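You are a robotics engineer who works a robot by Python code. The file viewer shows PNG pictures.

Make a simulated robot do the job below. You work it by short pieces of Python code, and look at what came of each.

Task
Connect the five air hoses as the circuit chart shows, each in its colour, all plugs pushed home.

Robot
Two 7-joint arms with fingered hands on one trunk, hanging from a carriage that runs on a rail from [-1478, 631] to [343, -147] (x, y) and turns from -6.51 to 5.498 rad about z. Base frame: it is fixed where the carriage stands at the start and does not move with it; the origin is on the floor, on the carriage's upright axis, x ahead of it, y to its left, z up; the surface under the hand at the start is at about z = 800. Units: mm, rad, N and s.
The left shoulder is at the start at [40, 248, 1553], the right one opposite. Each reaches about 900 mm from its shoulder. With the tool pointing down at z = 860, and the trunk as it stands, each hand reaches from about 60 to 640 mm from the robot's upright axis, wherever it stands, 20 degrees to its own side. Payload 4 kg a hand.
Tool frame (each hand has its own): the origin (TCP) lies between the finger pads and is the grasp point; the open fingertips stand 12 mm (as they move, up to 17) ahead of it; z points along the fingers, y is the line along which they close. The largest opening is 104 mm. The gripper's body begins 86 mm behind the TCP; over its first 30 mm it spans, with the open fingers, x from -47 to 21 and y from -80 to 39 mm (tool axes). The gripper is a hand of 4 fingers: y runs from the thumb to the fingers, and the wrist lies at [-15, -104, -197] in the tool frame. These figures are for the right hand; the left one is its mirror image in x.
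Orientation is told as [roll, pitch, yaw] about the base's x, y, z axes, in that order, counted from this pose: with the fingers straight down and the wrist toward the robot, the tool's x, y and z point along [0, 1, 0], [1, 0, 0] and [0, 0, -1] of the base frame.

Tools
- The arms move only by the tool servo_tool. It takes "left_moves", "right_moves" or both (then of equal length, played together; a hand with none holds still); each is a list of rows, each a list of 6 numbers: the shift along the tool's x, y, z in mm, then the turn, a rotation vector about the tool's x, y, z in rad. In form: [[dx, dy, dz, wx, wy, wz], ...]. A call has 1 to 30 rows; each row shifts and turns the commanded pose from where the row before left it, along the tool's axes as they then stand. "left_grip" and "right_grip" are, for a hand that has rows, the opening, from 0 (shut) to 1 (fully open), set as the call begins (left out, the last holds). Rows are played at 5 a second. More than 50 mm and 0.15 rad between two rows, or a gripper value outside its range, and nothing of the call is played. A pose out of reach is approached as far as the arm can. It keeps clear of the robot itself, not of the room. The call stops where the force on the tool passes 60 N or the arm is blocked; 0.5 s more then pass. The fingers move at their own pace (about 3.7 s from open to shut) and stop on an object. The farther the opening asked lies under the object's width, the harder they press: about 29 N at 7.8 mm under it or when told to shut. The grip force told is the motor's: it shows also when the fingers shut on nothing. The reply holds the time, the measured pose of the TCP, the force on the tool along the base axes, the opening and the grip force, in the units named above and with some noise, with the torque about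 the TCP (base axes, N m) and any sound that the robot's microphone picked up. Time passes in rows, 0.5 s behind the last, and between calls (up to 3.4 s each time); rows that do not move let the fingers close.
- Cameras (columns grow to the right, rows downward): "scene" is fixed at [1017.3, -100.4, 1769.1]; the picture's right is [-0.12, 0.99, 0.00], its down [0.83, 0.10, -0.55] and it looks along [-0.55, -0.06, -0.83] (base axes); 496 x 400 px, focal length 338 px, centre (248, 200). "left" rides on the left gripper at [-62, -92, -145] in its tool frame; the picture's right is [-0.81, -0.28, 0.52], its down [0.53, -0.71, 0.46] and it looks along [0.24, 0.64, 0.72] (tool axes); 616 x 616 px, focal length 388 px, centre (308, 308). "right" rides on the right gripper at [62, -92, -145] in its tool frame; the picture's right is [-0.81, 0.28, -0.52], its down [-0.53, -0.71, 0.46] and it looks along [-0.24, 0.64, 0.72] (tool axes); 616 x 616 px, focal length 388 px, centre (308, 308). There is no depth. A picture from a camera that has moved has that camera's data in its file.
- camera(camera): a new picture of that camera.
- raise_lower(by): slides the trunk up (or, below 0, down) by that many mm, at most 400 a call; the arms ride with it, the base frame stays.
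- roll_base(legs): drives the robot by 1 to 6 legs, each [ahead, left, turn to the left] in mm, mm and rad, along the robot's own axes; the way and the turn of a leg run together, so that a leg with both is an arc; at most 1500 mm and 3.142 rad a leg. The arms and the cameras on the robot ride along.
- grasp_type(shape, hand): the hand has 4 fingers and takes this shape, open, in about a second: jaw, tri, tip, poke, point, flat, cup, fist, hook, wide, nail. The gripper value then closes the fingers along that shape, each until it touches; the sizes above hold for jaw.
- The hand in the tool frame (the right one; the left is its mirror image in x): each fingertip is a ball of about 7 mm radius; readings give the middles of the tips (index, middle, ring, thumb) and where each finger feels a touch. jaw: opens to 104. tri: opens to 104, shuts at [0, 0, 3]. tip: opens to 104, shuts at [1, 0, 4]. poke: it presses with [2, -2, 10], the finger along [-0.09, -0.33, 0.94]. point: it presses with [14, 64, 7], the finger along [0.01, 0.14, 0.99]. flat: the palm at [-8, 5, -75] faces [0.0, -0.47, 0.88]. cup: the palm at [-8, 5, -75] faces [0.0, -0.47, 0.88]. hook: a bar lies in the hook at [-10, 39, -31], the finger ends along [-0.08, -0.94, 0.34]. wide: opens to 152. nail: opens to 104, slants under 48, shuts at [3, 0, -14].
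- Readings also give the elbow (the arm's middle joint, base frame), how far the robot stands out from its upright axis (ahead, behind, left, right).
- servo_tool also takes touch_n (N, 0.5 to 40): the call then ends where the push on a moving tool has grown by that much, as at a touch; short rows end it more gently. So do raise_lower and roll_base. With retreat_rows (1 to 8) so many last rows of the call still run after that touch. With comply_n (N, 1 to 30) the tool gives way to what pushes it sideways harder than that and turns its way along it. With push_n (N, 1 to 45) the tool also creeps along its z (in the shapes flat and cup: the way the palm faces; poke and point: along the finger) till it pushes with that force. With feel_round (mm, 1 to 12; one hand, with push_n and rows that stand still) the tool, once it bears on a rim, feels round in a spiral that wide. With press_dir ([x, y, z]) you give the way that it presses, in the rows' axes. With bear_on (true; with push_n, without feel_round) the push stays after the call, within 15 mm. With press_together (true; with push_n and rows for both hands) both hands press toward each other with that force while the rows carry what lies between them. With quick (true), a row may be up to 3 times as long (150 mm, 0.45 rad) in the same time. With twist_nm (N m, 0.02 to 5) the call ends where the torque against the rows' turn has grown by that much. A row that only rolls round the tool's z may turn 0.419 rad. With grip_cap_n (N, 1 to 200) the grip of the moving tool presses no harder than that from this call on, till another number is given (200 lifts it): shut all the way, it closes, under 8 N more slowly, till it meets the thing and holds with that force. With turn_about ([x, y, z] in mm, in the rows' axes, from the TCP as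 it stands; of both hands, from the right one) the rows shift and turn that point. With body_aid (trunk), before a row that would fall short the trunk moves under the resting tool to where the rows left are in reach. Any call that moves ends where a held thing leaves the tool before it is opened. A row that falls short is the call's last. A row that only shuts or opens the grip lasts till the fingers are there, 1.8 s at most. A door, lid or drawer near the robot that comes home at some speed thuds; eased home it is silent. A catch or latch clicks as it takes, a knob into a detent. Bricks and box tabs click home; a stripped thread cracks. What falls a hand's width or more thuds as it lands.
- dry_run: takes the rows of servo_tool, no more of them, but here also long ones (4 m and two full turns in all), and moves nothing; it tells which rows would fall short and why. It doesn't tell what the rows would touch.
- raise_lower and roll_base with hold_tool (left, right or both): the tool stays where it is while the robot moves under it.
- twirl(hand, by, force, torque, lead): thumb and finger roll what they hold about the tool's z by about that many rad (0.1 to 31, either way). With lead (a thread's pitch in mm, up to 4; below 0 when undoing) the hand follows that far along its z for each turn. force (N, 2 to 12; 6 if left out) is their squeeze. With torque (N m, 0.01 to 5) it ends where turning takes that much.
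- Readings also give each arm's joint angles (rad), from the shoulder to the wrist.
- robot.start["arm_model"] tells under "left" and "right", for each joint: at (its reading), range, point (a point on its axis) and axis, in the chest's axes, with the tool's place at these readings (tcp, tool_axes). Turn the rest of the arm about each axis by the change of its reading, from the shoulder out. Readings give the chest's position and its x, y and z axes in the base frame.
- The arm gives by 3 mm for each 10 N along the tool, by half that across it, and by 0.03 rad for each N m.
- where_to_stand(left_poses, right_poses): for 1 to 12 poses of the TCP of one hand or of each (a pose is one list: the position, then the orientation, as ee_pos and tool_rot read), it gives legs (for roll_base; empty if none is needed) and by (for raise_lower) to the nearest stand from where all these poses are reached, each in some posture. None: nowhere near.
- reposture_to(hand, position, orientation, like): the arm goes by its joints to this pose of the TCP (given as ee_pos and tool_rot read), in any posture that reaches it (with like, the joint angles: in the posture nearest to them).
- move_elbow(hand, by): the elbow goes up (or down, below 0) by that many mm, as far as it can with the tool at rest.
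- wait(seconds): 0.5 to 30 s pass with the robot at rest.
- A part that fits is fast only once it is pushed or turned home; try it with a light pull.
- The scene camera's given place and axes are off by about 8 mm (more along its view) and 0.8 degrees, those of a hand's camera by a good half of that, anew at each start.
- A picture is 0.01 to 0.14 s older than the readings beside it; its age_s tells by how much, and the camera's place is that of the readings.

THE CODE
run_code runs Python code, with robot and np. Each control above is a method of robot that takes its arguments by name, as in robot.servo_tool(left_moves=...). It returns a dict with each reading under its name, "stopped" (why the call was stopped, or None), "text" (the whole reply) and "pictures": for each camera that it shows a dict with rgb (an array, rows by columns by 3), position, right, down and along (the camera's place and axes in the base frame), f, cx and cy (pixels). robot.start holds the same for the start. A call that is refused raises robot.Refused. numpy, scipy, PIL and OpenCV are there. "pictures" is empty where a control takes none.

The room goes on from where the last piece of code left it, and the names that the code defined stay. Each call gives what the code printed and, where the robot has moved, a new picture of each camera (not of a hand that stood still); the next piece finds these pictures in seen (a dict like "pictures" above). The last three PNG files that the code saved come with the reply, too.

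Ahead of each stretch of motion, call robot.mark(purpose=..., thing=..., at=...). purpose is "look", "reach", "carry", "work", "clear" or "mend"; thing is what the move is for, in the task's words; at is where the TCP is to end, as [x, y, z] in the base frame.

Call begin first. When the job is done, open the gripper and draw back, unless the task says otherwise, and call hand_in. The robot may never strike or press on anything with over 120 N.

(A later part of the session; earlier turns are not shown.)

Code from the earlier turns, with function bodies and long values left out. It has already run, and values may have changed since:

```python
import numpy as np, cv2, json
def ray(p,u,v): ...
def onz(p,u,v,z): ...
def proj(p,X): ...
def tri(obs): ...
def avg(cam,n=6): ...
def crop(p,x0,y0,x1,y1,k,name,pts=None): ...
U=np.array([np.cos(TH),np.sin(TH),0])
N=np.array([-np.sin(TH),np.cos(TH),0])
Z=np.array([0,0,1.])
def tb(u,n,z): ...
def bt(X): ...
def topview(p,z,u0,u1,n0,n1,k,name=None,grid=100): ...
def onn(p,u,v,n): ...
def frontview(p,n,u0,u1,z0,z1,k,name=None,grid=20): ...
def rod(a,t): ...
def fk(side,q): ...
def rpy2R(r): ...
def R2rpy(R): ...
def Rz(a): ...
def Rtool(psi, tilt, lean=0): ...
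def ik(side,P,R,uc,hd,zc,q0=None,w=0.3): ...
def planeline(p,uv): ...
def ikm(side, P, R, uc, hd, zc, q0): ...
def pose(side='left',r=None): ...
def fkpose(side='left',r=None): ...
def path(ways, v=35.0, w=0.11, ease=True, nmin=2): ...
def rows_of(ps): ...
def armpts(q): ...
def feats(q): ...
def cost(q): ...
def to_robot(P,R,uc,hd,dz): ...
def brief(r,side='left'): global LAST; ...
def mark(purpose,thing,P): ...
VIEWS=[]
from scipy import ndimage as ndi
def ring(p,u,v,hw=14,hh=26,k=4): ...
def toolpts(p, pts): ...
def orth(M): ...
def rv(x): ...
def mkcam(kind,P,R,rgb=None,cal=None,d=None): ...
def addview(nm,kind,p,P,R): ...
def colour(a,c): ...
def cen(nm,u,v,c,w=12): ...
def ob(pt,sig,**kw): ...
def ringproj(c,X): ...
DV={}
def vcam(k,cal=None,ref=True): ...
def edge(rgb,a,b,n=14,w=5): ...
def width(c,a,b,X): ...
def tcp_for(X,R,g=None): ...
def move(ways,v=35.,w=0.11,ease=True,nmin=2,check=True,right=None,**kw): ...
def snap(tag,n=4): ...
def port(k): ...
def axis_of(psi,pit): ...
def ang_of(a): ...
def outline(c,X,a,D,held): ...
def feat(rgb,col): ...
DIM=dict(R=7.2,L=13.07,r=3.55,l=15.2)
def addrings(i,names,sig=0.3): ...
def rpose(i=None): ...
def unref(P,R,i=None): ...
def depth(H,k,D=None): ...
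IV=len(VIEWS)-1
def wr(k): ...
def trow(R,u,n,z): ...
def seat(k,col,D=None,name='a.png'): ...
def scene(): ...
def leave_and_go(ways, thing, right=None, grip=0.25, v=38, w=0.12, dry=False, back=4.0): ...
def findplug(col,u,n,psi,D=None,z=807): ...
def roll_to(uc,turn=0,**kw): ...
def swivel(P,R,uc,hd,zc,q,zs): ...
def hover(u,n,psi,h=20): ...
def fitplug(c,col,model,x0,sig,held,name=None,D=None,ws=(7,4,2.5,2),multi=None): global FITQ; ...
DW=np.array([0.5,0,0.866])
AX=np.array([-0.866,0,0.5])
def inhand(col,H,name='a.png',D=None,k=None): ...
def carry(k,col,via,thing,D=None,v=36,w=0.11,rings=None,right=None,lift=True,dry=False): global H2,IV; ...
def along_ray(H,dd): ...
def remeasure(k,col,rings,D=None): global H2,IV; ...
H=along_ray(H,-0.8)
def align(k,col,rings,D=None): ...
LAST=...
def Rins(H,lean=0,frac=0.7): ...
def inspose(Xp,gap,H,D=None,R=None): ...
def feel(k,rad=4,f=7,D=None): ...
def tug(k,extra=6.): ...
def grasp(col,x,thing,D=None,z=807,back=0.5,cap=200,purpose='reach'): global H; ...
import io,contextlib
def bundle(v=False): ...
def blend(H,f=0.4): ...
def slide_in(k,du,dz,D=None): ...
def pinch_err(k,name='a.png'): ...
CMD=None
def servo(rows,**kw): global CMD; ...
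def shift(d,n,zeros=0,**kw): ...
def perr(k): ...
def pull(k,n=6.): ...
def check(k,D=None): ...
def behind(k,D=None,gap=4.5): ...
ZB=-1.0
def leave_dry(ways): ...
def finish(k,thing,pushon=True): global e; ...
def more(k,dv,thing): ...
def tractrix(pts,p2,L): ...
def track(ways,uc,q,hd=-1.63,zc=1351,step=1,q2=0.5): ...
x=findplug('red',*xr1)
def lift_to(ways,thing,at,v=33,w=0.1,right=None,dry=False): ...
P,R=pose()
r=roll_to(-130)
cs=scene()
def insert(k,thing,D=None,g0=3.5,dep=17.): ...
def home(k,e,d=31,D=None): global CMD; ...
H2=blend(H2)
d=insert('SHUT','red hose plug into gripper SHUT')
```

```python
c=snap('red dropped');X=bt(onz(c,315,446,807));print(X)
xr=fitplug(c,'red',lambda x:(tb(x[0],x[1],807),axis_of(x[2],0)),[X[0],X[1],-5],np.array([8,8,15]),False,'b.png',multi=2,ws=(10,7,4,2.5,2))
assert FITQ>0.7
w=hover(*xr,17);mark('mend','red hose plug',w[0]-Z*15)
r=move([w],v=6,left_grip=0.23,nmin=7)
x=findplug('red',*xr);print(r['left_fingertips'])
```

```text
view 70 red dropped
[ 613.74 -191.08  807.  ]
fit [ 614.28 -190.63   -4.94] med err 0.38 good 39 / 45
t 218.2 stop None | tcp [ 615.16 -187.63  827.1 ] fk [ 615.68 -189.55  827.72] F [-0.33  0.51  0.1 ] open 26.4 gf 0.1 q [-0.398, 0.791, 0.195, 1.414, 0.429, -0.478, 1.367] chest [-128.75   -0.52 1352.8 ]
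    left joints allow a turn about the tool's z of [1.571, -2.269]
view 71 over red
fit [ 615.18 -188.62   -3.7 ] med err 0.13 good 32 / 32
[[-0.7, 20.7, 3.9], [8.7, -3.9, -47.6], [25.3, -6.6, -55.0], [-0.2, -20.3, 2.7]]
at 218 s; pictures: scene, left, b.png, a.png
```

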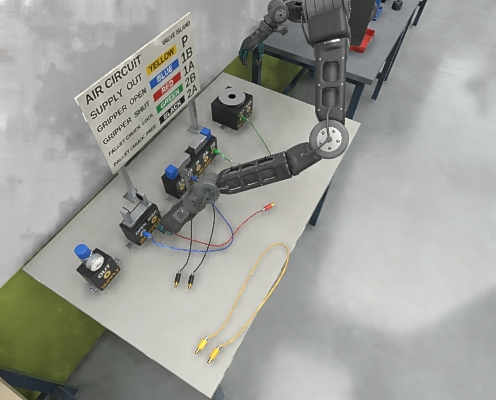

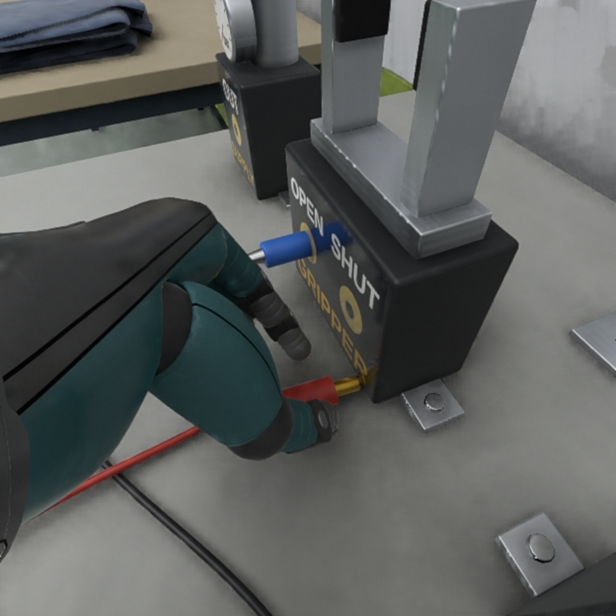

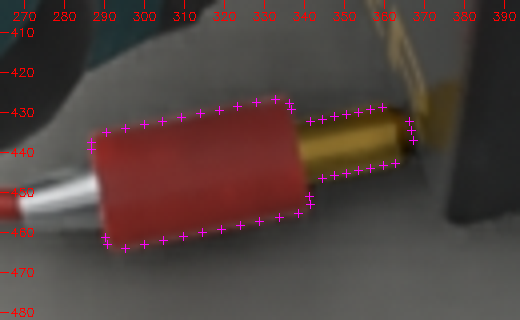

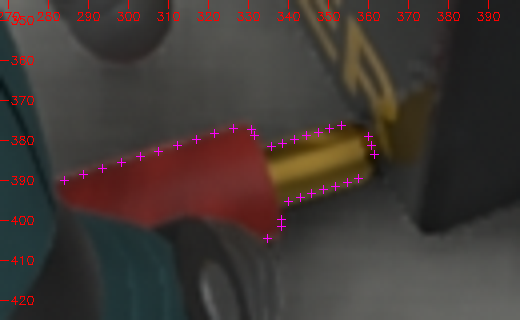

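```python
grasp('red',x,'red hose plug',purpose='mend')
assert FITQ>0.7 and LAST['left_grasp_force']>8
P,R=pose();Pi,Ri=inspose(port('SHUT'),6,dict(X=H['X'],a=np.array([-.88,-0.03,.474])))
r=lift_to([(P+tb(4,8,24),R),(Pi+N*6,Ri),(Pi,Ri)],'red hose plug to gripper SHUT',Pi,v=12)
remeasure('SHUT','red',['SHUT'])
```

```text
t 220.2 stop stopped in row 6 (left hand): the force on the tool changed by as much as was asked; the commanded pose now lies on the row's line, as far along as the tool got | tcp [ 617.29 -190.09  811.5 ] fk [ 617.75 -189.96  812.41] F [ 0.   0.  -0.2] open 20.5 gf 8.9 q [-0.356, 0.761, 0.176, 1.356, 0.414, -0.45, 1.36] chest [-128.8    -0.65 1352.8 ]
    left_touch [[0.5, 7.8, 2.1], None, None, [0.4, -7.2, 1.3]]
    left joints allow a turn about the tool's z of [1.396, -2.094]
    stopped in row 6 (left hand) the force on the tool changed by as much as was asked; the commanded pose now lies on the row's line, as far along as the tool got
bench at [array([ 625.  , -191.31,  809.33]), array([ 610.08, -189.84,  810.27])]
t 221.9 stop None | tcp [ 617.26 -188.48  811.  ] fk [ 616.75 -189.27  811.92] F [ 0.76 -0.76  2.4 ] open 16.8 gf 12.7 q [-0.36, 0.759, 0.178, 1.358, 0.414, -0.447, 1.36] chest [-128.8    -0.65 1352.8 ]
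    left_mean force [-0.06, -0.37, 1.62]
    left_touch [[0.4, 8.3, 3.6], None, None, [-0.1, -6.7, 2.0]]
    right_mean force [-0.03, -0.02, -0.21]
    left joints allow a turn about the tool's z of [1.396, -2.094]
[[-1.1, 11.7, 3.7], [9.9, -2.6, -57.7], [25.1, -4.2, -66.2], [-0.2, -11.6, 1.9]]
view 72 gripped red
fit [ 617.43 -189.35   -6.18] med err 0.16 good 32 / 32
{'X': array([1.27, 0.29, 3.88]), 'a': array([-0.86, -0.03,  0.5 ])} depth 3.9985110738322414
8 rows every row is in reach

t 224.0 stop None | tcp [ 628.5 -184.   848.5] fk [ 629.91 -183.91  849.84] F [ 0.12 -0.28  0.8 ] open 13.9 gf 13.3 q [-0.387, 0.728, 0.291, 1.48, 0.312, -0.625, 1.433] chest [-128.93   -0.59 1352.8 ]
    left_touch [[-1.1, 7.4, 4.1], None, None, [-0.3, -7.0, 2.3]]
    left joints allow a turn about the tool's z of [1.92, -2.269]
[ 307.56  179.88 1123.  ]
view 73 pre SHUT
SHUT [376.31 360.54] [1.35 1.45] [ 6.58 24.91]
chi2 126.5 186  [-219.67   -0.01  843.87  799.57]
[ 0.63  0.08  0.23 -0.05 -0.    0.13]
fit [ 0.55  0.78  0.39 -5.37 -0.25] med err 0.19 good 32 / 32
plug psi,pitch [-3.9 -0.8] tip [ 627.48 -213.17  843.54]
port [ 631.28 -219.67  843.87] tip-port [-3.8   6.5  -0.33]
{'X': array([1.18, 0.3 , 4.83]), 'a': array([-0.87, -0.09,  0.49])}
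at 224 s; pictures: scene, left, a.png
```

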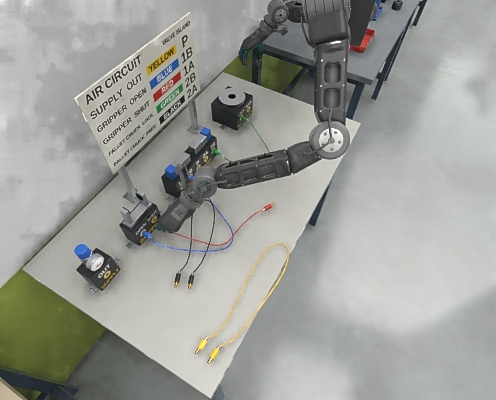

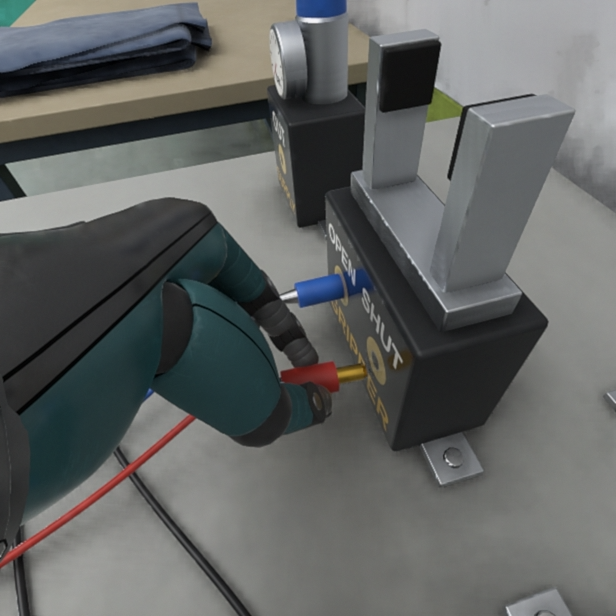

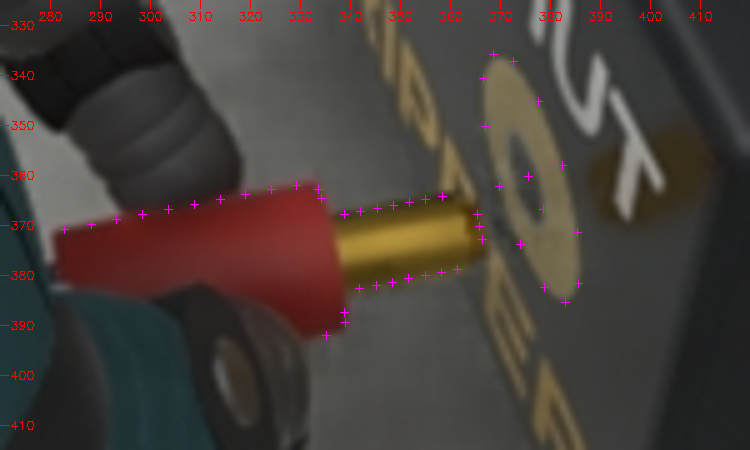

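```python
def align(k,col,rings,D=None,gap=2.0,rot=False):
    R=None if rot else rpose()[1]
    w1=unref(*inspose(port(k),gap+2.5,H2,D,R));w2=unref(*inspose(port(k),gap,H2,D,R))
    r=move([w1,w2],v=4,w=0.06)
    remeasure(k,col,rings,D)
mark('work','red hose plug into gripper SHUT',port('SHUT')+tb(0,20,5))
align('SHUT','red',['OUT'])
```

```text
t 225.3 stop None | tcp [ 633.12 -189.21  848.6 ] fk [ 634.88 -189.6   850.06] F [-0.6  -0.37 -0.2 ] open 14.1 gf 13.5 q [-0.358, 0.735, 0.276, 1.456, 0.318, -0.625, 1.426] chest [-128.93   -0.59 1352.8 ]
    left_touch [[-0.4, 7.3, 4.1], None, None, [-1.3, -7.3, 2.8]]
    left joints allow a turn about the tool's z of [1.92, -2.269]
view 74 pre SHUT
chi2 126.5 186  [-219.67   -0.01  843.87  799.57]
None
fit [ 0.75  1.19  0.96 -0.07 -0.21] med err 0.22 good 31 / 32
plug psi,pitch [ 1.4 -0.2] tip [ 634.16 -218.95  843.27]
port [ 631.28 -219.67  843.87] tip-port [ 2.89  0.72 -0.6 ]
{'X': array([1.21, 0.31, 5.29]), 'a': array([-0.87, -0.  ,  0.49])}
at 225 s; pictures: scene, left, a.png
```

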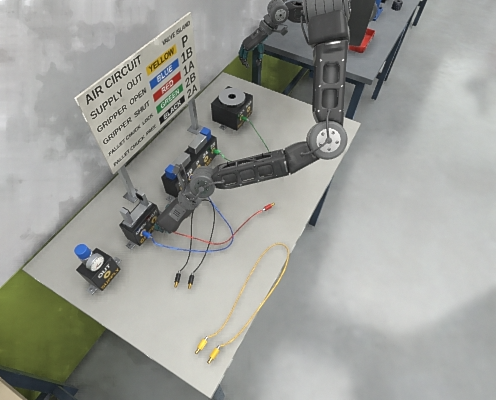

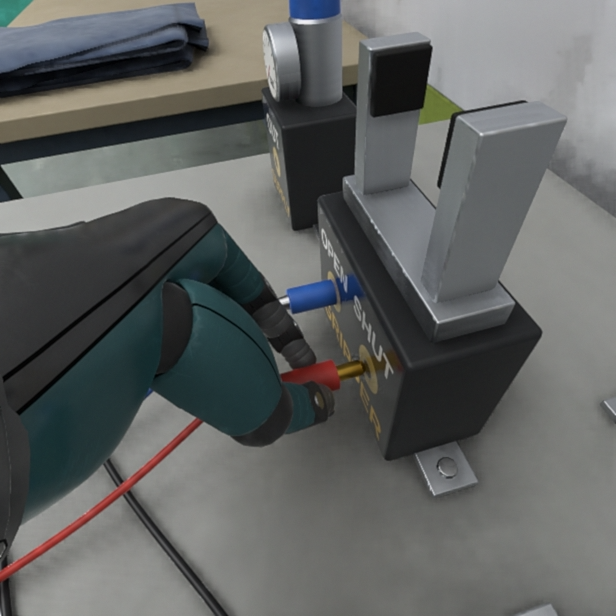

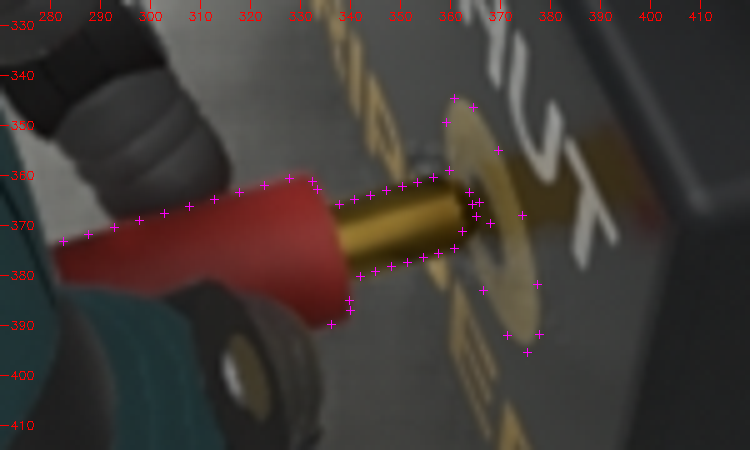

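```python
DV[IV]=DV[IV-1]
d=slide_in('SHUT',-2.2,0.3)
```

```text
t 227.6 stop None | tcp [ 631.98 -193.93  849.7 ] fk [ 632.36 -193.4   849.16] F [-0.58  5.19  1.1 ] open 12.3 gf 28.8 q [-0.347, 0.728, 0.271, 1.461, 0.307, -0.637, 1.428] chest [-128.9    -0.15 1351.6 ]
    left_mean force [1.86, 3.17, 1.33]
    left_touch [[0.3, 8.4, 2.9], None, None, [2.7, -6.1, 3.3]]
    right_mean force [-0.09, -0.04, 0.12]
    left joints allow a turn about the tool's z of [1.92, -2.269]
depth [ 2.31 -3.67  0.67]
view 75 slid SHUT
at 228 s; pictures: scene, a.png
```

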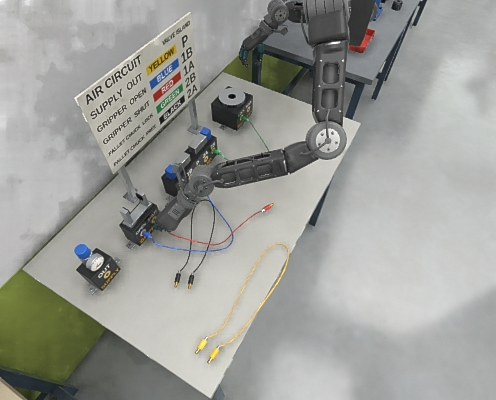

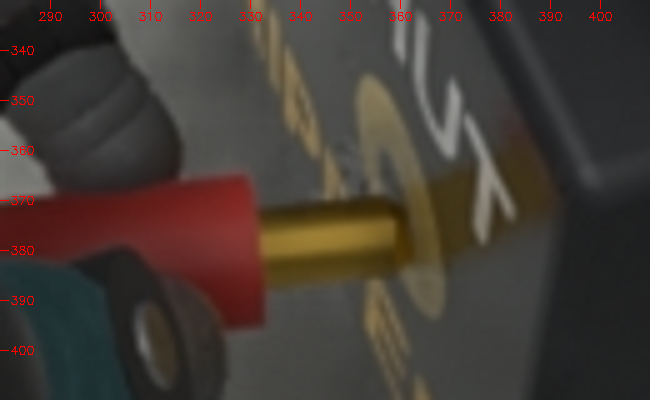

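```python
def slide_in(k,du,dz,f=3.5,D=None,hold=6):
    P,R=pose();n=max(2,int(np.ceil(np.hypot(du,dz)/0.8)))
    r=robot.servo_tool(left_moves=[trow(R,du/n,0,dz/n)]*n+[[0]*6]*hold,push_n=f,press_dir=[float(v) for v in R.T@(-N)]);brief(r);d=depth(H2,k,D);print('depth',d)
    c=snap('slid '+k);crop(c,280,330,410,410,5,'a.png');return d
d=slide_in('SHUT',4.0,0.6)
```

```text
t 230.2 stop None | tcp [ 634.23 -193.08  849.5 ] fk [ 634.38 -193.5   847.88] F [-2.7   2.76  1.8 ] open 12.1 gf 28.4 q [-0.342, 0.735, 0.267, 1.447, 0.323, -0.628, 1.419] chest [-129.32   -0.44 1351.6 ]
    left_mean force [-1.54, 4.3, 1.69]
    left_touch [[0.1, 7.2, 2.8], None, None, [0.2, -6.9, 2.6]]
    right_mean force [-0.07, -0.16, -0.16]
    left joints allow a turn about the tool's z of [1.92, -2.269]
depth [ 4.39 -2.83  0.5 ]
view 76 slid SHUT
at 230 s; pictures: scene, a.png
```

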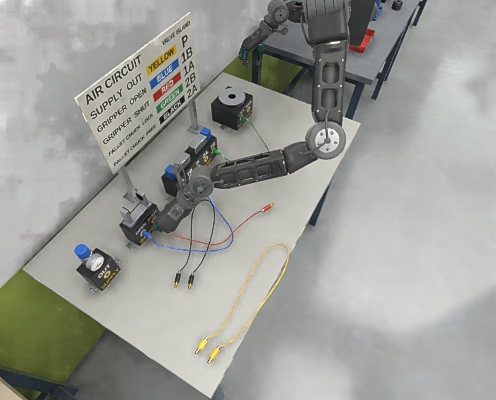

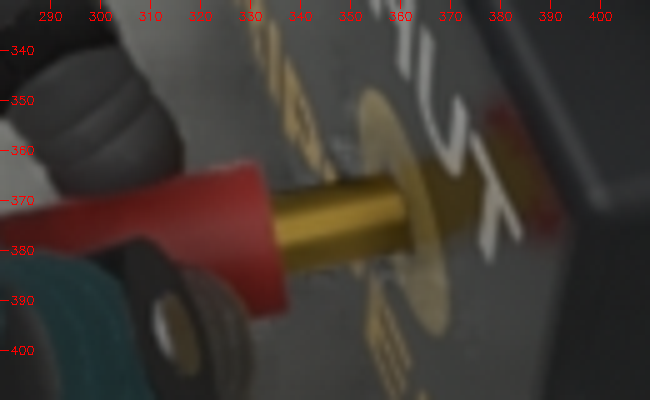

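```python
P,R=pose()
rows=[trow(R,-1.3,-0.5,0.5),trow(R,-1.3,-1.5,0.5)]+[trow(R,0,-2.6,0)]*4
r=servo(rows,touch_n=6);d=depth(H2,'SHUT');print('depth',d)
c=snap('in SHUT');crop(c,280,330,410,410,4,'c.png')
if d[1]<-6: finish('SHUT','red hose plug home in gripper SHUT',pushon=d[1]>-9.5)
```

```text
t 232.0 stop stopped in row 6 (left hand): the force on the tool changed by as much as was asked; the commanded pose now lies on the row's line, as far along as the tool got | tcp [ 632.29 -200.    850.  ] fk [ 632.29 -200.2   848.85] F [-2.07  4.34  1.7 ] open 12.5 gf 29.2 q [-0.323, 0.726, 0.26, 1.449, 0.309, -0.642, 1.421] chest [-129.31   -0.21 1351.6 ]
    left_touch [[-0.5, 7.2, 2.3], None, None, [-0.4, -6.2, 2.8]]
    left joints allow a turn about the tool's z of [1.92, -2.269]
    stopped in row 6 (left hand) the force on the tool changed by as much as was asked; the commanded pose now lies on the row's line, as far along as the tool got
depth [ 2.52 -9.74  0.94]
view 77 in SHUT
t 235.5 stop None | tcp [ 631.54 -180.42  846.3 ] fk [ 633.09 -180.54  845.87] F [ 0.51 -0.43  0.  ] open 19.2 gf 0.1 q [-0.4, 0.737, 0.295, 1.452, 0.368, -0.56, 1.393] chest [-128.98   -0.73 1351.6 ]
    left joints allow a turn about the tool's z of [1.745, -2.269]
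view 78 behind SHUT
pinch - port [ 0.51 37.8  -0.36]
t 239.7 stop None | tcp [ 632.58 -189.22  834.9 ] fk [ 632.94 -189.62  835.9 ] F [ 5.32 27.5  -3.6 ] open 0.0 gf 28.9 q [-0.318, 0.714, 0.255, 1.41, 0.328, -0.599, 1.391] chest [-128.83    3.25 1352.  ]
    left_mean force [16.42, 21.92, -3.15]
    left_touch [[-2.9, 0.9, -4.6], None, None, None]
    right_mean force [0.13, -0.25, 0.31]
    left joints allow a turn about the tool's z of [1.745, -2.094]
    heard snap
F [ 6.49 26.61 -3.15] M at hole (Nmm) [-17.   4. -85.] tips [-2.8, -0.9, 1.1] [7.0, 2.2, -1.9]
view 79 home SHUT
t 242.1 stop None | tcp [ 632.18 -201.78  846.2 ] fk [ 633.56 -200.97  846.69] F [0.09 0.04 0.  ] open 22.8 gf 0.0 q [-0.333, 0.733, 0.255, 1.433, 0.339, -0.586, 1.407] chest [-128.22    0.03 1351.1 ]
    left joints allow a turn about the tool's z of [1.745, -2.269]
pinch - port [ 1.17 16.43 -0.46]
t 245.5 stop None | tcp [ 628.31 -199.09  844.4 ] fk [ 629.25 -199.91  843.85] F [ 1.33 -7.7   0.4 ] open 7.5 gf 28.9 q [-0.347, 0.728, 0.262, 1.438, 0.34, -0.578, 1.405] chest [-129.83   -2.06 1350.8 ]
    left_mean force [-1.9, -7.48, -0.06]
    left_touch [[-1.4, 9.6, 3.0], None, None, [-2.1, -4.8, 0.3]]
    right_mean force [-0.08, 0.85, -0.18]
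    left joints allow a turn about the tool's z of [1.745, -2.269]
F [ 1.19 -7.63 -0.06] M at hole (Nmm) [-24.  11. -58.] tips [-2.0, 12.0, 3.7] [-1.4, -9.3, 2.2]
view 80 pull SHUT
at 246 s; pictures: scene, left, c.png, b.png, a.png
```

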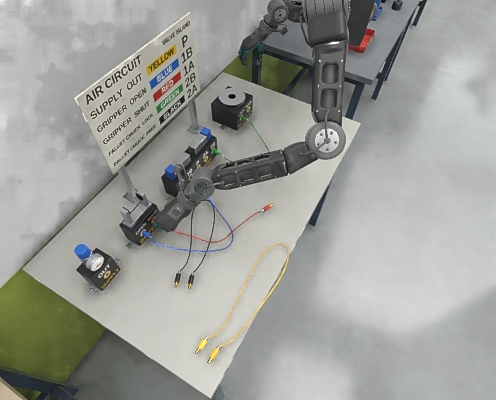

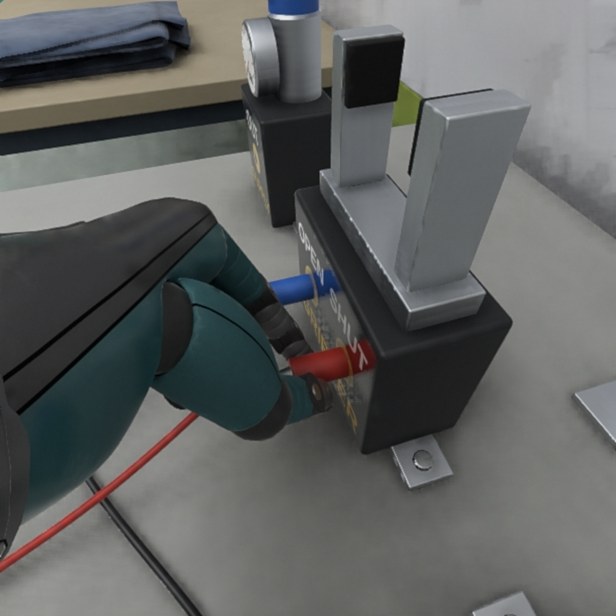

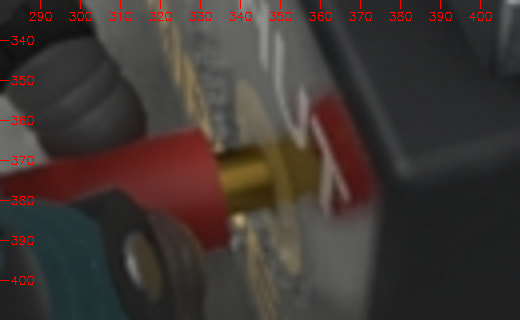

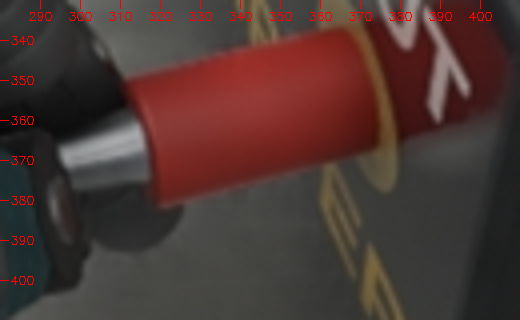

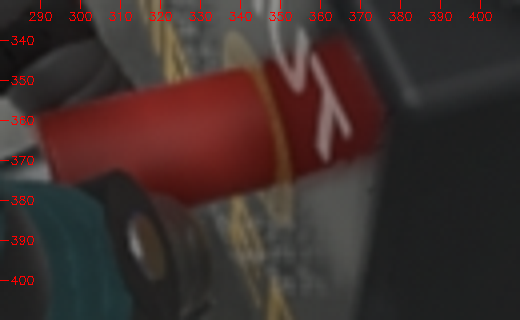

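```python
cs=scene();topview(cs,807,330,470,0,110,6,'a.png',10)
ways=[(tb(540,-70,890),Rtool(-45,30)),(tb(430,40,880),Rtool(-100,30)),hover(392,60,-112,20)]
q=track([pose()]+ways,-129,LAST['left_joint angles'],q2=0.6)
q=track([ways[-1],(tb(440,-50,870),Rtool(-60,30)),(tb(479,-150,852),Rtool(0,30)),(tb(479,-200,850),Rtool(0,30))],-129,q,q2=0.6)
leave_and_go(ways,'',dry=True)
```

```text
max step 0.82  min margin 0.05  min|q6| 0.06 err 0.1 [-0.85  0.73  0.55  1.42  1.81 -1.44 -1.38]
max step 0.20  min margin 0.26  min|q6| 0.59 err 0.0 [-0.39  0.06  0.51  1.9   0.05 -0.78  1.02]
25 rows every row is in reach
at 246 s; pictures: scene, a.png
```

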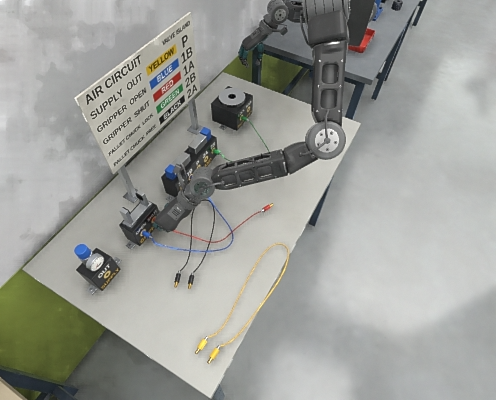

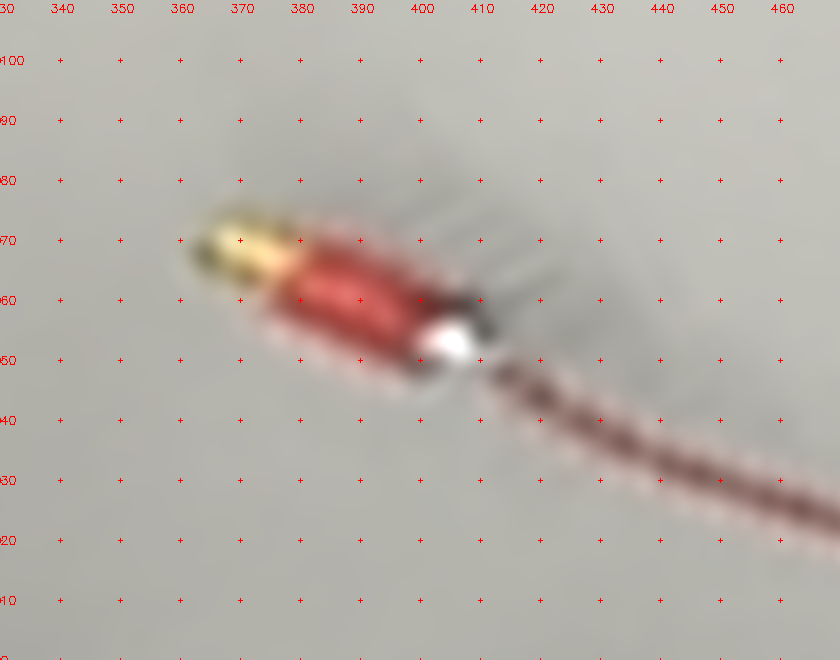

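```python
ways=[(tb(590,-125,935),Rtool(-15,30)),(tb(510,-40,955),Rtool(-55,30)),(tb(420,42,890),Rtool(-102,30)),hover(390,60,-113,18)]
q=track([pose()]+ways,-129,LAST['left_joint angles'],q2=0.6)
r=leave_and_go(ways,'second red hose plug',grip=0.23);print(bt(r['left_elbow']))
x=findplug('red',390,60,-113)
```

```text
max step 0.31  min margin 0.11  min|q6| 0.46 err 0.0 [-0.83  0.71  0.55  1.42  1.78 -1.46 -1.39]
25 rows every row is in reach

t 251.0 stop None | tcp [394.83  58.83 831.7 ] fk [394.65  58.95 831.11] F [-0.45  0.03 -1.5 ] open 24.6 gf 0.1 q [-0.806, 0.693, 0.572, 1.415, 1.749, -1.499, -1.377] chest [-129.52    0.02 1350.4 ]
    left joints allow a turn about the tool's z of [1.92, -2.793]
[ 272.46  264.6  1166.1 ]
view 81 over red
fit [ 390.62   58.66 -113.68] med err 0.2 good 32 / 32
at 251 s; pictures: scene, left, a.png
```

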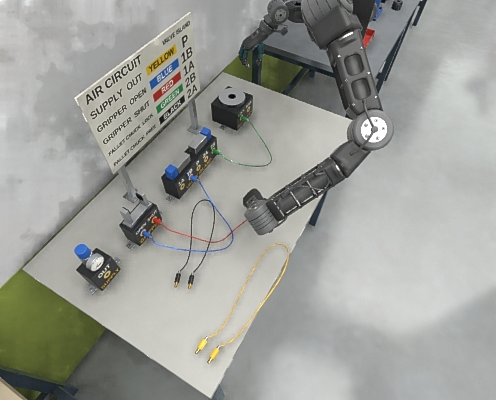

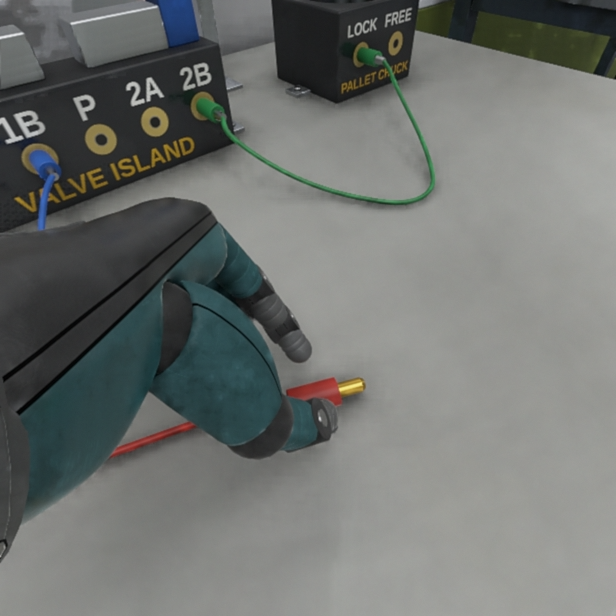

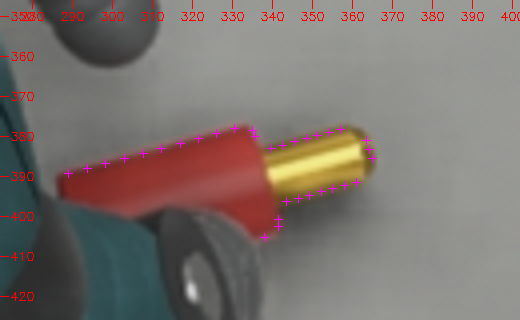

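```python
grasp('red',x,'second red hose plug')
assert FITQ>0.7 and LAST['left_grasp_force']>8
def carry2(k,col,via,thing,rings,v=33,w=0.1,right=None,gap=7):
    P,R=pose();Pi,Ri=inspose(port(k)+Z*0.8,gap,dict(X=H['X']+DW*0.8+AX*0.5,a=np.array([-.88,-0.035,.474])))
    r=lift_to([(P+Z*28,R)]+[(a,Ri if b is None else b) for a,b in via]+[(Pi+N*25+Z*4,Ri),(Pi,Ri)],thing,Pi,v=v,w=w,right=right)
    if r['stopped']: raise RuntimeError(r['stopped'])
    remeasure(k,col,rings)
carry2('A1','red',[(tb(440,-30,895),Rtool(-62,30)),(tb(476,-115,875),Rtool(-10,30))],'second red hose plug to valve port 1A',['A1'])
```

```text
t 253.0 stop stopped in row 7 (left hand): the force on the tool changed by as much as was asked; the commanded pose now lies on the row's line, as far along as the tool got | tcp [390.01  56.88 813.  ] fk [390.76  56.86 811.78] F [ 0.3 -0.2  1.7] open 25.4 gf 0.1 q [-0.763, 0.688, 0.522, 1.374, 1.721, -1.48, -1.408] chest [-129.43    0.06 1350.3 ]
    left_touch [[4.5, 20.2, 11.3], None, None, None]
    left joints allow a turn about the tool's z of [1.92, -4.014]
    stopped in row 7 (left hand) the force on the tool changed by as much as was asked; the commanded pose now lies on the row's line, as far along as the tool got
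bench at [array([380.23,  39.4 , 800.56])]
t 255.6 stop None | tcp [392.13  54.96 811.7 ] fk [391.89  56.54 811.09] F [-0.22  0.77  5.9 ] open 9.6 gf 29.0 q [-0.756, 0.691, 0.517, 1.367, 1.719, -1.482, -1.408] chest [-129.28    0.23 1350.4 ]
    left_mean force [-0.52, 1.15, 6.17]
    left_touch [[-0.9, 5.2, 4.2], None, None, [-1.2, -8.3, 2.9]]
    right_mean force [-0.01, 0.1, 0.15]
    left joints allow a turn about the tool's z of [1.745, -4.014]
[[-0.9, 9.5, 3.6], [8.0, -3.0, -58.9], [24.9, -4.3, -65.6], [-1.2, -13.0, 2.0]]
view 82 gripped red
fit [ 390.59   57.   -116.2 ] med err 0.21 good 32 / 32
{'X': array([ 0.4 , -1.14,  5.22]), 'a': array([-0.87, -0.03,  0.5 ])} depth 4.71994413007174
27 rows every row is in reach

t 261.5 stop None | tcp [ 480.27 -180.66  853.7 ] fk [ 480.9  -179.95  853.02] F [ 0.27 -0.64 -0.3 ] open 11.7 gf 12.9 q [-0.478, 0.141, 0.473, 1.93, 0.023, -0.794, 1.175] chest [-129.56    0.12 1350.2 ]
    left_touch [[-0.2, 6.8, 4.8], None, None, [-1.1, -7.4, 3.1]]
    left joints allow a turn about the tool's z of [5.76, -3.84]
[ 131.92  181.73 1054.2 ]
view 83 pre A1
A1 [383.16 371.22] [-0.46  0.93] [ 6.91 24.77]
chi2 127.1 188  [-219.64    0.03  843.87  799.57]
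[ 0.09 -0.36  0.22 -0.07  0.02  0.06]
fit [ 0.72  1.65  4.09  2.03 -0.03] med err 0.2 good 32 / 32
plug psi,pitch [3.6 3.3] tip [ 481.65 -212.03  849.11]
port [ 479.2  -219.63  843.87] tip-port [2.46 7.61 5.24]
{'X': array([ 0.61, -0.73,  7.01]), 'a': array([-0.9 ,  0.04,  0.44])}
at 261 s; pictures: scene, left, a.png
```

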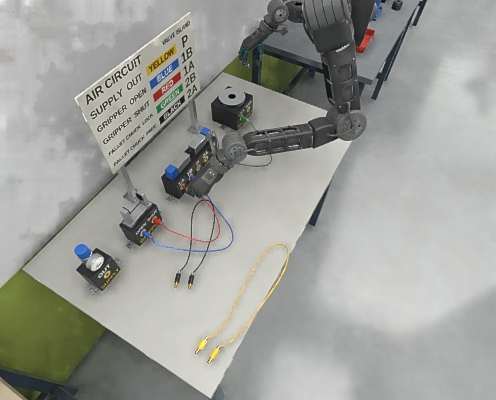

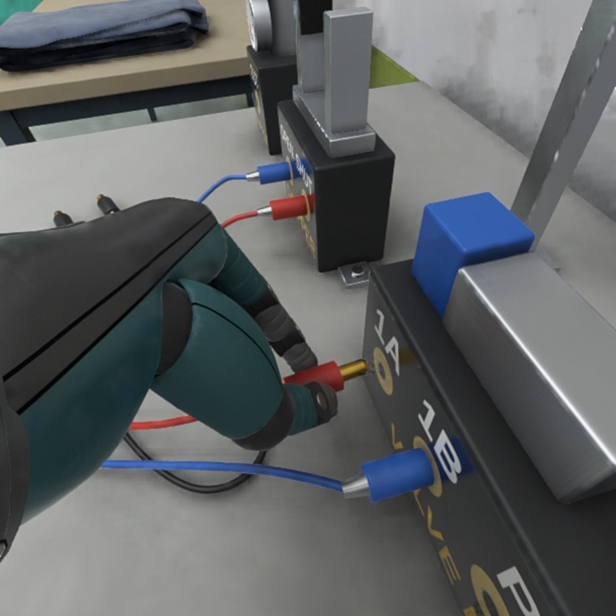

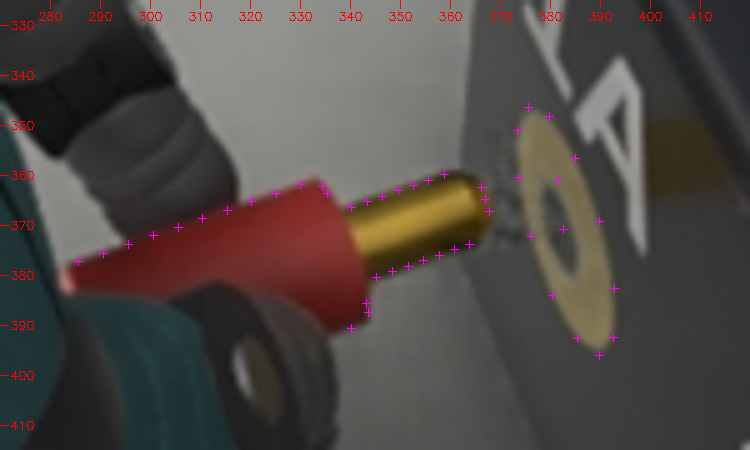

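```python
def insert(k,thing,D=None,g0=3.5,dep=10.):
    w1=unref(*inspose(port(k)+Z*0.6,g0,H2,D));w2=unref(*inspose(port(k)+Z*0.6,-dep,H2,D))
    mark('work',thing,w2[0])
    r=move([w1,w2],v=3,w=0.04,touch_n=3.5)
    d=depth(H2,k,D);print('depth',d)
    c=snap('in '+k);crop(c,280,330,410,410,5,'c.png');return d
H2=blend(H2,0.6)
d=insert('A1','second red hose plug into valve port 1A')
if d[1]<-5: finish('A1','second red hose plug home in valve port 1A',pushon=d[1]>-9.5)
```

```text
t 263.6 stop stopped in row 8 (left hand): the force on the tool changed by as much as was asked; the commanded pose now lies on the row's line, as far along as the tool got | tcp [ 480.55 -190.98  847.1 ] fk [ 480.88 -189.71  846.4 ] F [0.47 1.18 0.4 ] open 8.4 gf 23.3 q [-0.471, 0.218, 0.414, 1.899, 0.009, -0.822, 1.23] chest [-129.36    0.42 1350.6 ]
    left_touch [[-0.4, 5.7, 4.0], None, None, [1.5, -7.2, 2.7]]
    left joints allow a turn about the tool's z of [5.76, -3.84]
    stopped in row 8 (left hand) the force on the tool changed by as much as was asked; the commanded pose now lies on the row's line, as far along as the tool got
depth [ 0.85 -2.56 -2.48]
view 84 in A1
at 264 s; pictures: scene, left, c.png
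```

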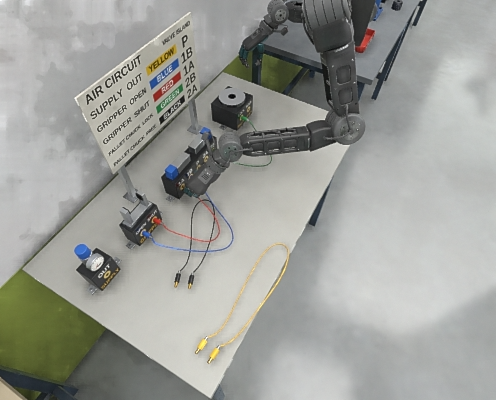

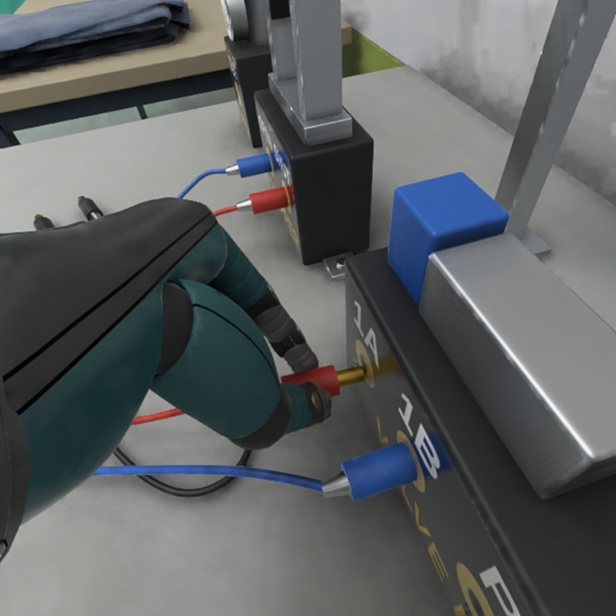

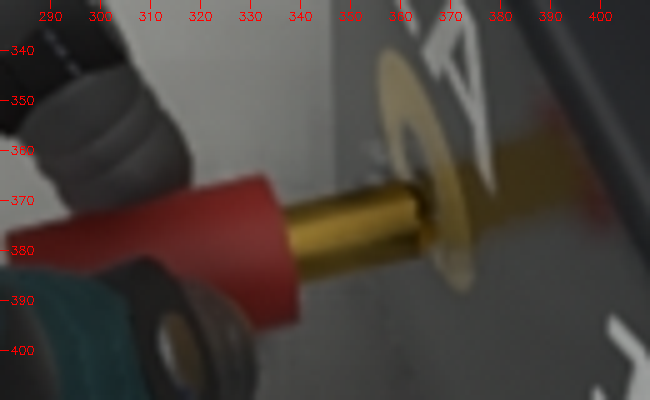

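```python
d=slide_in('A1',4.0,2.8)
```

```text
t 266.4 stop None | tcp [ 484.61 -192.07  849.2 ] fk [ 484.79 -190.83  848.69] F [-0.97  3.28  0.7 ] open 6.7 gf 29.3 q [-0.463, 0.229, 0.417, 1.895, 0.021, -0.831, 1.223] chest [-129.53    0.56 1350.6 ]
    left_mean force [0.64, 3.23, -0.21]
    left_touch [[-0.1, 6.2, 5.0], None, None, [2.0, -7.0, 3.2]]
    right_mean force [0.04, -0.03, -0.22]
    left joints allow a turn about the tool's z of [5.76, -3.84]
depth [ 4.85 -3.64 -0.44]
view 85 slid A1
at 266 s; pictures: scene, left, a.png
```

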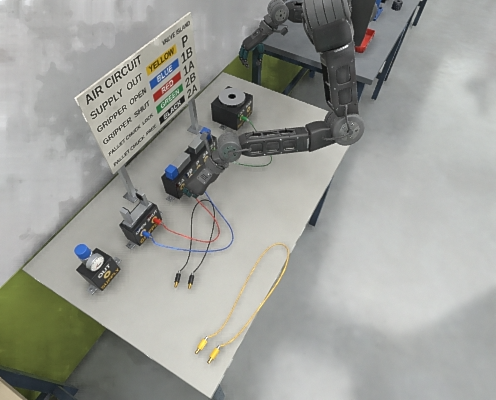

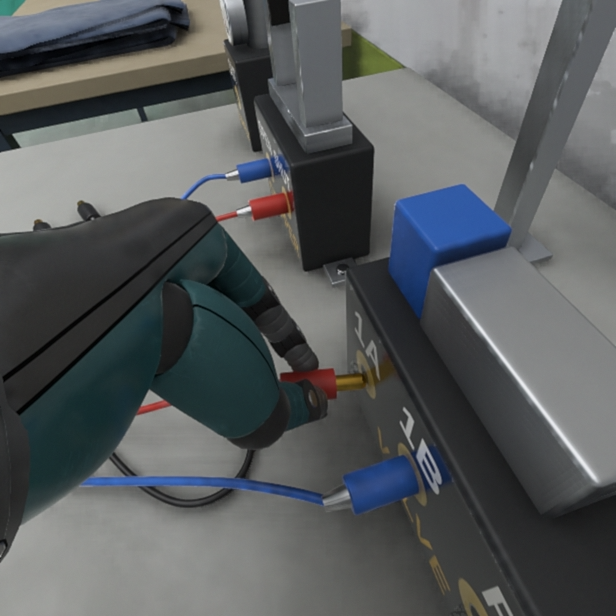

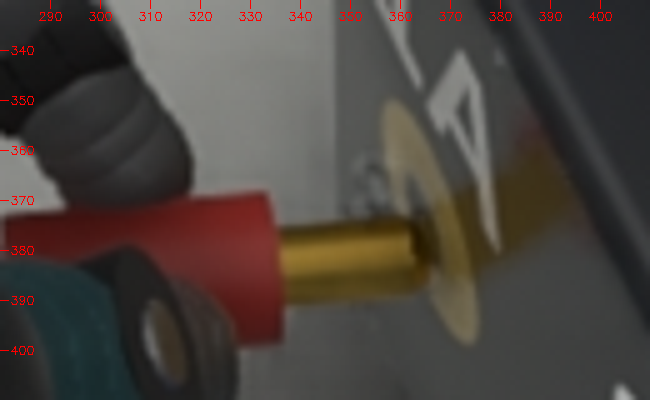

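```python
mark('mend','second red hose plug into valve port 1A',pose()[0]+N*3)
P,R=pose()
r=servo([trow(R,0,3,0),trow(R,-1.5,2.5,0.3),trow(R,-2,0.5,0.3),[0]*6])
remeasure('A1','red',['A1']);print(r['left_fingertips'])
```

```text
t 267.3 stop None | tcp [ 480.91 -184.95  850.9 ] fk [ 480.19 -185.05  849.51] F [-0.32 -0.03  0.1 ] open 8.1 gf 13.9 q [-0.487, 0.218, 0.424, 1.915, 0.023, -0.824, 1.223] chest [-129.52    0.02 1350.6 ]
    left_touch [[-1.2, 5.2, 5.1], None, None, [-3.0, -8.3, 4.5]]
    left joints allow a turn about the tool's z of [5.76, -3.84]
view 86 pre A1
chi2 127.1 188  [-219.64    0.03  843.87  799.57]
None
fit [1.79 1.58 3.29 6.67 0.02] med err 0.19 good 31 / 32
plug psi,pitch [6.7 0.5] tip [ 483.04 -216.77  844.66]
port [ 479.2  -219.63  843.87] tip-port [3.84 2.87 0.79]
{'X': array([-0.35, -1.13,  7.48]), 'a': array([-0.89,  0.12,  0.45])}
[[-1.4, 10.8, 4.3], [7.8, -1.2, -60.2], [25.0, -4.4, -67.0], [-3.2, -13.5, 2.9]]
at 267 s; pictures: scene, left, a.png
```

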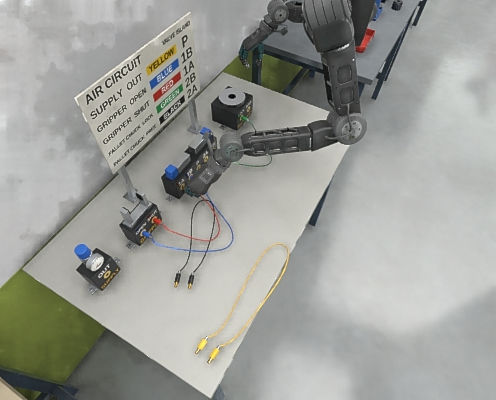

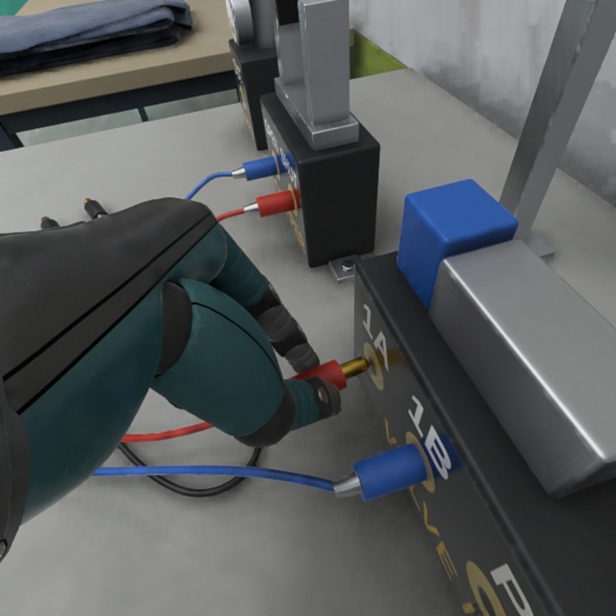

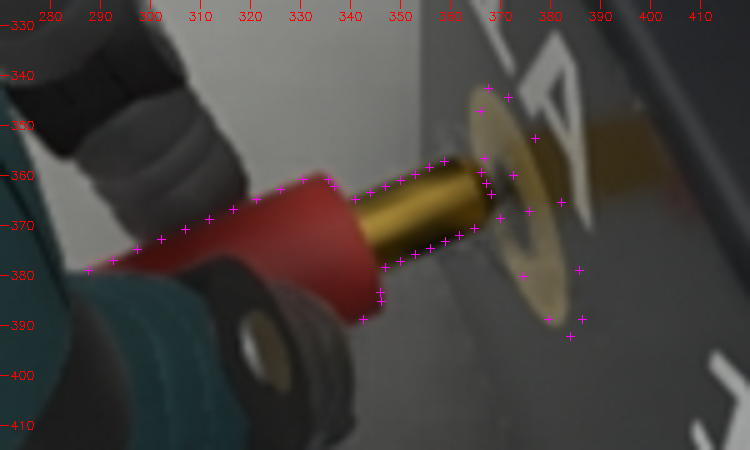

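```python
def settle(k,col,nmax=6):
    global LAST
    prev=None
    for j in range(nmax):
        LAST=robot.wait(seconds=0.5);snap('w',2)
        with contextlib.redirect_stdout(io.StringIO()): h=inhand(col,H,name=None)
        t=h['X']+28.3*h['a'];print(LAST['t'],t,LAST['left_grasp_force'],LAST['left_fingertips'][3])
        if prev is not None and np.linalg.norm((t-prev)[1])<0.35: break
        prev=t
settle('A1','red')
remeasure('A1','red',['A1'])
```

```text
view 87 w
267.8 [-24.79   2.79  20.63] 13.0 [-3.0, -12.8, 2.8]
view 88 w
268.3 [-24.43   2.12  20.68] 13.0 [-3.0, -12.8, 2.8]
view 89 w
268.8 [-23.85   0.52  20.73] 13.2 [-2.1, -13.2, 2.7]
view 90 w
269.4 [-23.57   0.26  21.06] 13.6 [-2.1, -13.2, 2.7]
view 91 pre A1
chi2 127.1 188  [-219.64    0.03  843.87  799.57]
None
fit [ 0.39  2.72  2.28  2.21 -0.11] med err 0.18 good 32 / 32
plug psi,pitch [ 2.2 -0.5] tip [ 481.25 -215.4   842.99]
port [ 479.2  -219.63  843.87] tip-port [ 2.05  4.23 -0.88]
{'X': array([ 1.43, -0.91,  7.76]), 'a': array([-0.88,  0.04,  0.46])}
at 269 s; pictures: scene, a.png
```

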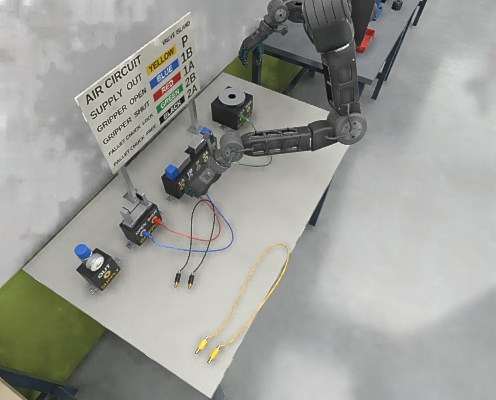

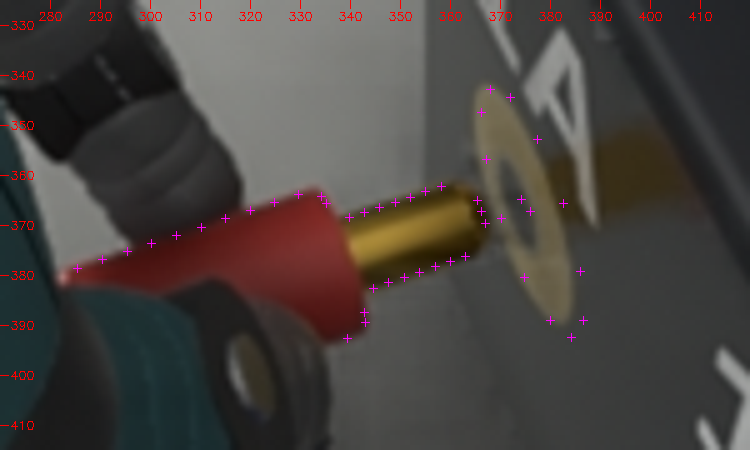

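```python
def ringfit(c,k):
    th=np.radians(np.r_[-35:36:7,145:216:7]);e=np.outer(np.cos(th),U)+np.outer(np.sin(th),Z)
    # turn the samples so that they lie on the two far ends of the ellipse
    v=port(k)-c['position'];a0=np.arctan2(v@U,-(v@Z));e=np.outer(np.cos(th+a0),U)+np.outer(np.sin(th+a0),Z)
    qi=proj(c,port(k)+11.0*e);qo=proj(c,port(k)+13.8*e);g=cv2.GaussianBlur(colour(c['rgb'],'yellow'),(0,0),0.6);best=(-1e9,None)
    sm=lambda q:ndi.map_coordinates(g,[q[:,1]-.5,q[:,0]-.5],order=1)
    for dx in np.arange(-6,6.01,.25):
        for dy in np.arange(-6,6.01,.25):
            sc=np.sum(sm(qi+[dx,dy])-sm(qo+[dx,dy]))
            if sc>best[0]: best=(sc,np.array([dx,dy]))
    return best[1]
for j,k in [(91,'A1'),(83,'A1'),(73,'SHUT'),(60,'LOCK')]: print(ringfit(vcam(j),k))
def remeasure(k,col,rings=None,D=None):
    global H2,IV
    c=snap('pre '+k);IV=len(VIEWS)-1
    off=ringfit(c,k);zc=(port(k)-c['position'])@c['along']
    DV[IV]=np.r_[-(c['right']*off[0]+c['down']*off[1])*zc/c['f'],0,0,0];print('ring offset',off,'pose fix',bt(DV[IV][:3]))
    H2=inhand(col,H,k=k,D=D);print(H2)
remeasure('A1','red')
def go_in(k,thing,dep=9.):
    P,R=pose();e=depth(H2,k);mark('work',thing,P-N*(e[1]+dep))
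    n1=2 if np.hypot(e[0],e[2]-0.6)>1.5 else 1;g=max(0,e[1]-3)
    n=int(np.ceil((e[1]-g+dep)/2.5))
    rows=[trow(R,-e[0]/n1,-g/n1,(0.6-e[2])/n1)]*n1+[trow(R,0,-(e[1]-g+dep)/n,0)]*n
    r=servo(rows,touch_n=3.5);d=depth(H2,k);print('depth',d)
    c=snap('in '+k);crop(c,280,330,410,410,5,'c.png');return d
d=go_in('A1','second red hose plug into valve port 1A')
```

```text
[-1.75 -1.5 ]
[ 0.   -0.25]
[0.   0.25]
[-0.25  0.  ]
view 92 pre A1
ring offset [-1.75 -1.75] pose fix [-0.85 -0.59 -0.63]
fit [ 0.4   2.71  2.18  2.31 -0.14] med err 0.2 good 32 / 32
plug psi,pitch [ 2.3 -0.6] tip [ 480.42 -216.    842.33]
port [ 479.2  -219.63  843.87] tip-port [ 1.23  3.63 -1.54]
{'X': array([ 1.41, -0.94,  7.76]), 'a': array([-0.88,  0.04,  0.47])}
t 271.3 stop stopped in row 7 (left hand): the force on the tool changed by as much as was asked; the commanded pose now lies on the row's line, as far along as the tool got | tcp [ 481.11 -192.04  851.5 ] fk [ 480.94 -191.05  852.74] F [0.87 1.78 0.5 ] open 5.7 gf 21.8 q [-0.469, 0.216, 0.419, 1.916, 0.014, -0.84, 1.222] chest [-129.27    0.46 1350.6 ]
    left_touch [[-0.2, 4.9, 4.5], None, None, [2.2, -8.6, 5.1]]
    left joints allow a turn about the tool's z of [5.76, -3.84]
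    stopped in row 7 (left hand) the force on the tool changed by as much as was asked; the commanded pose now lies on the row's line, as far along as the tool got
depth [ 1.25 -3.52 -0.9 ]
view 93 in A1
at 271 s; pictures: scene, left, a.png, c.png
```

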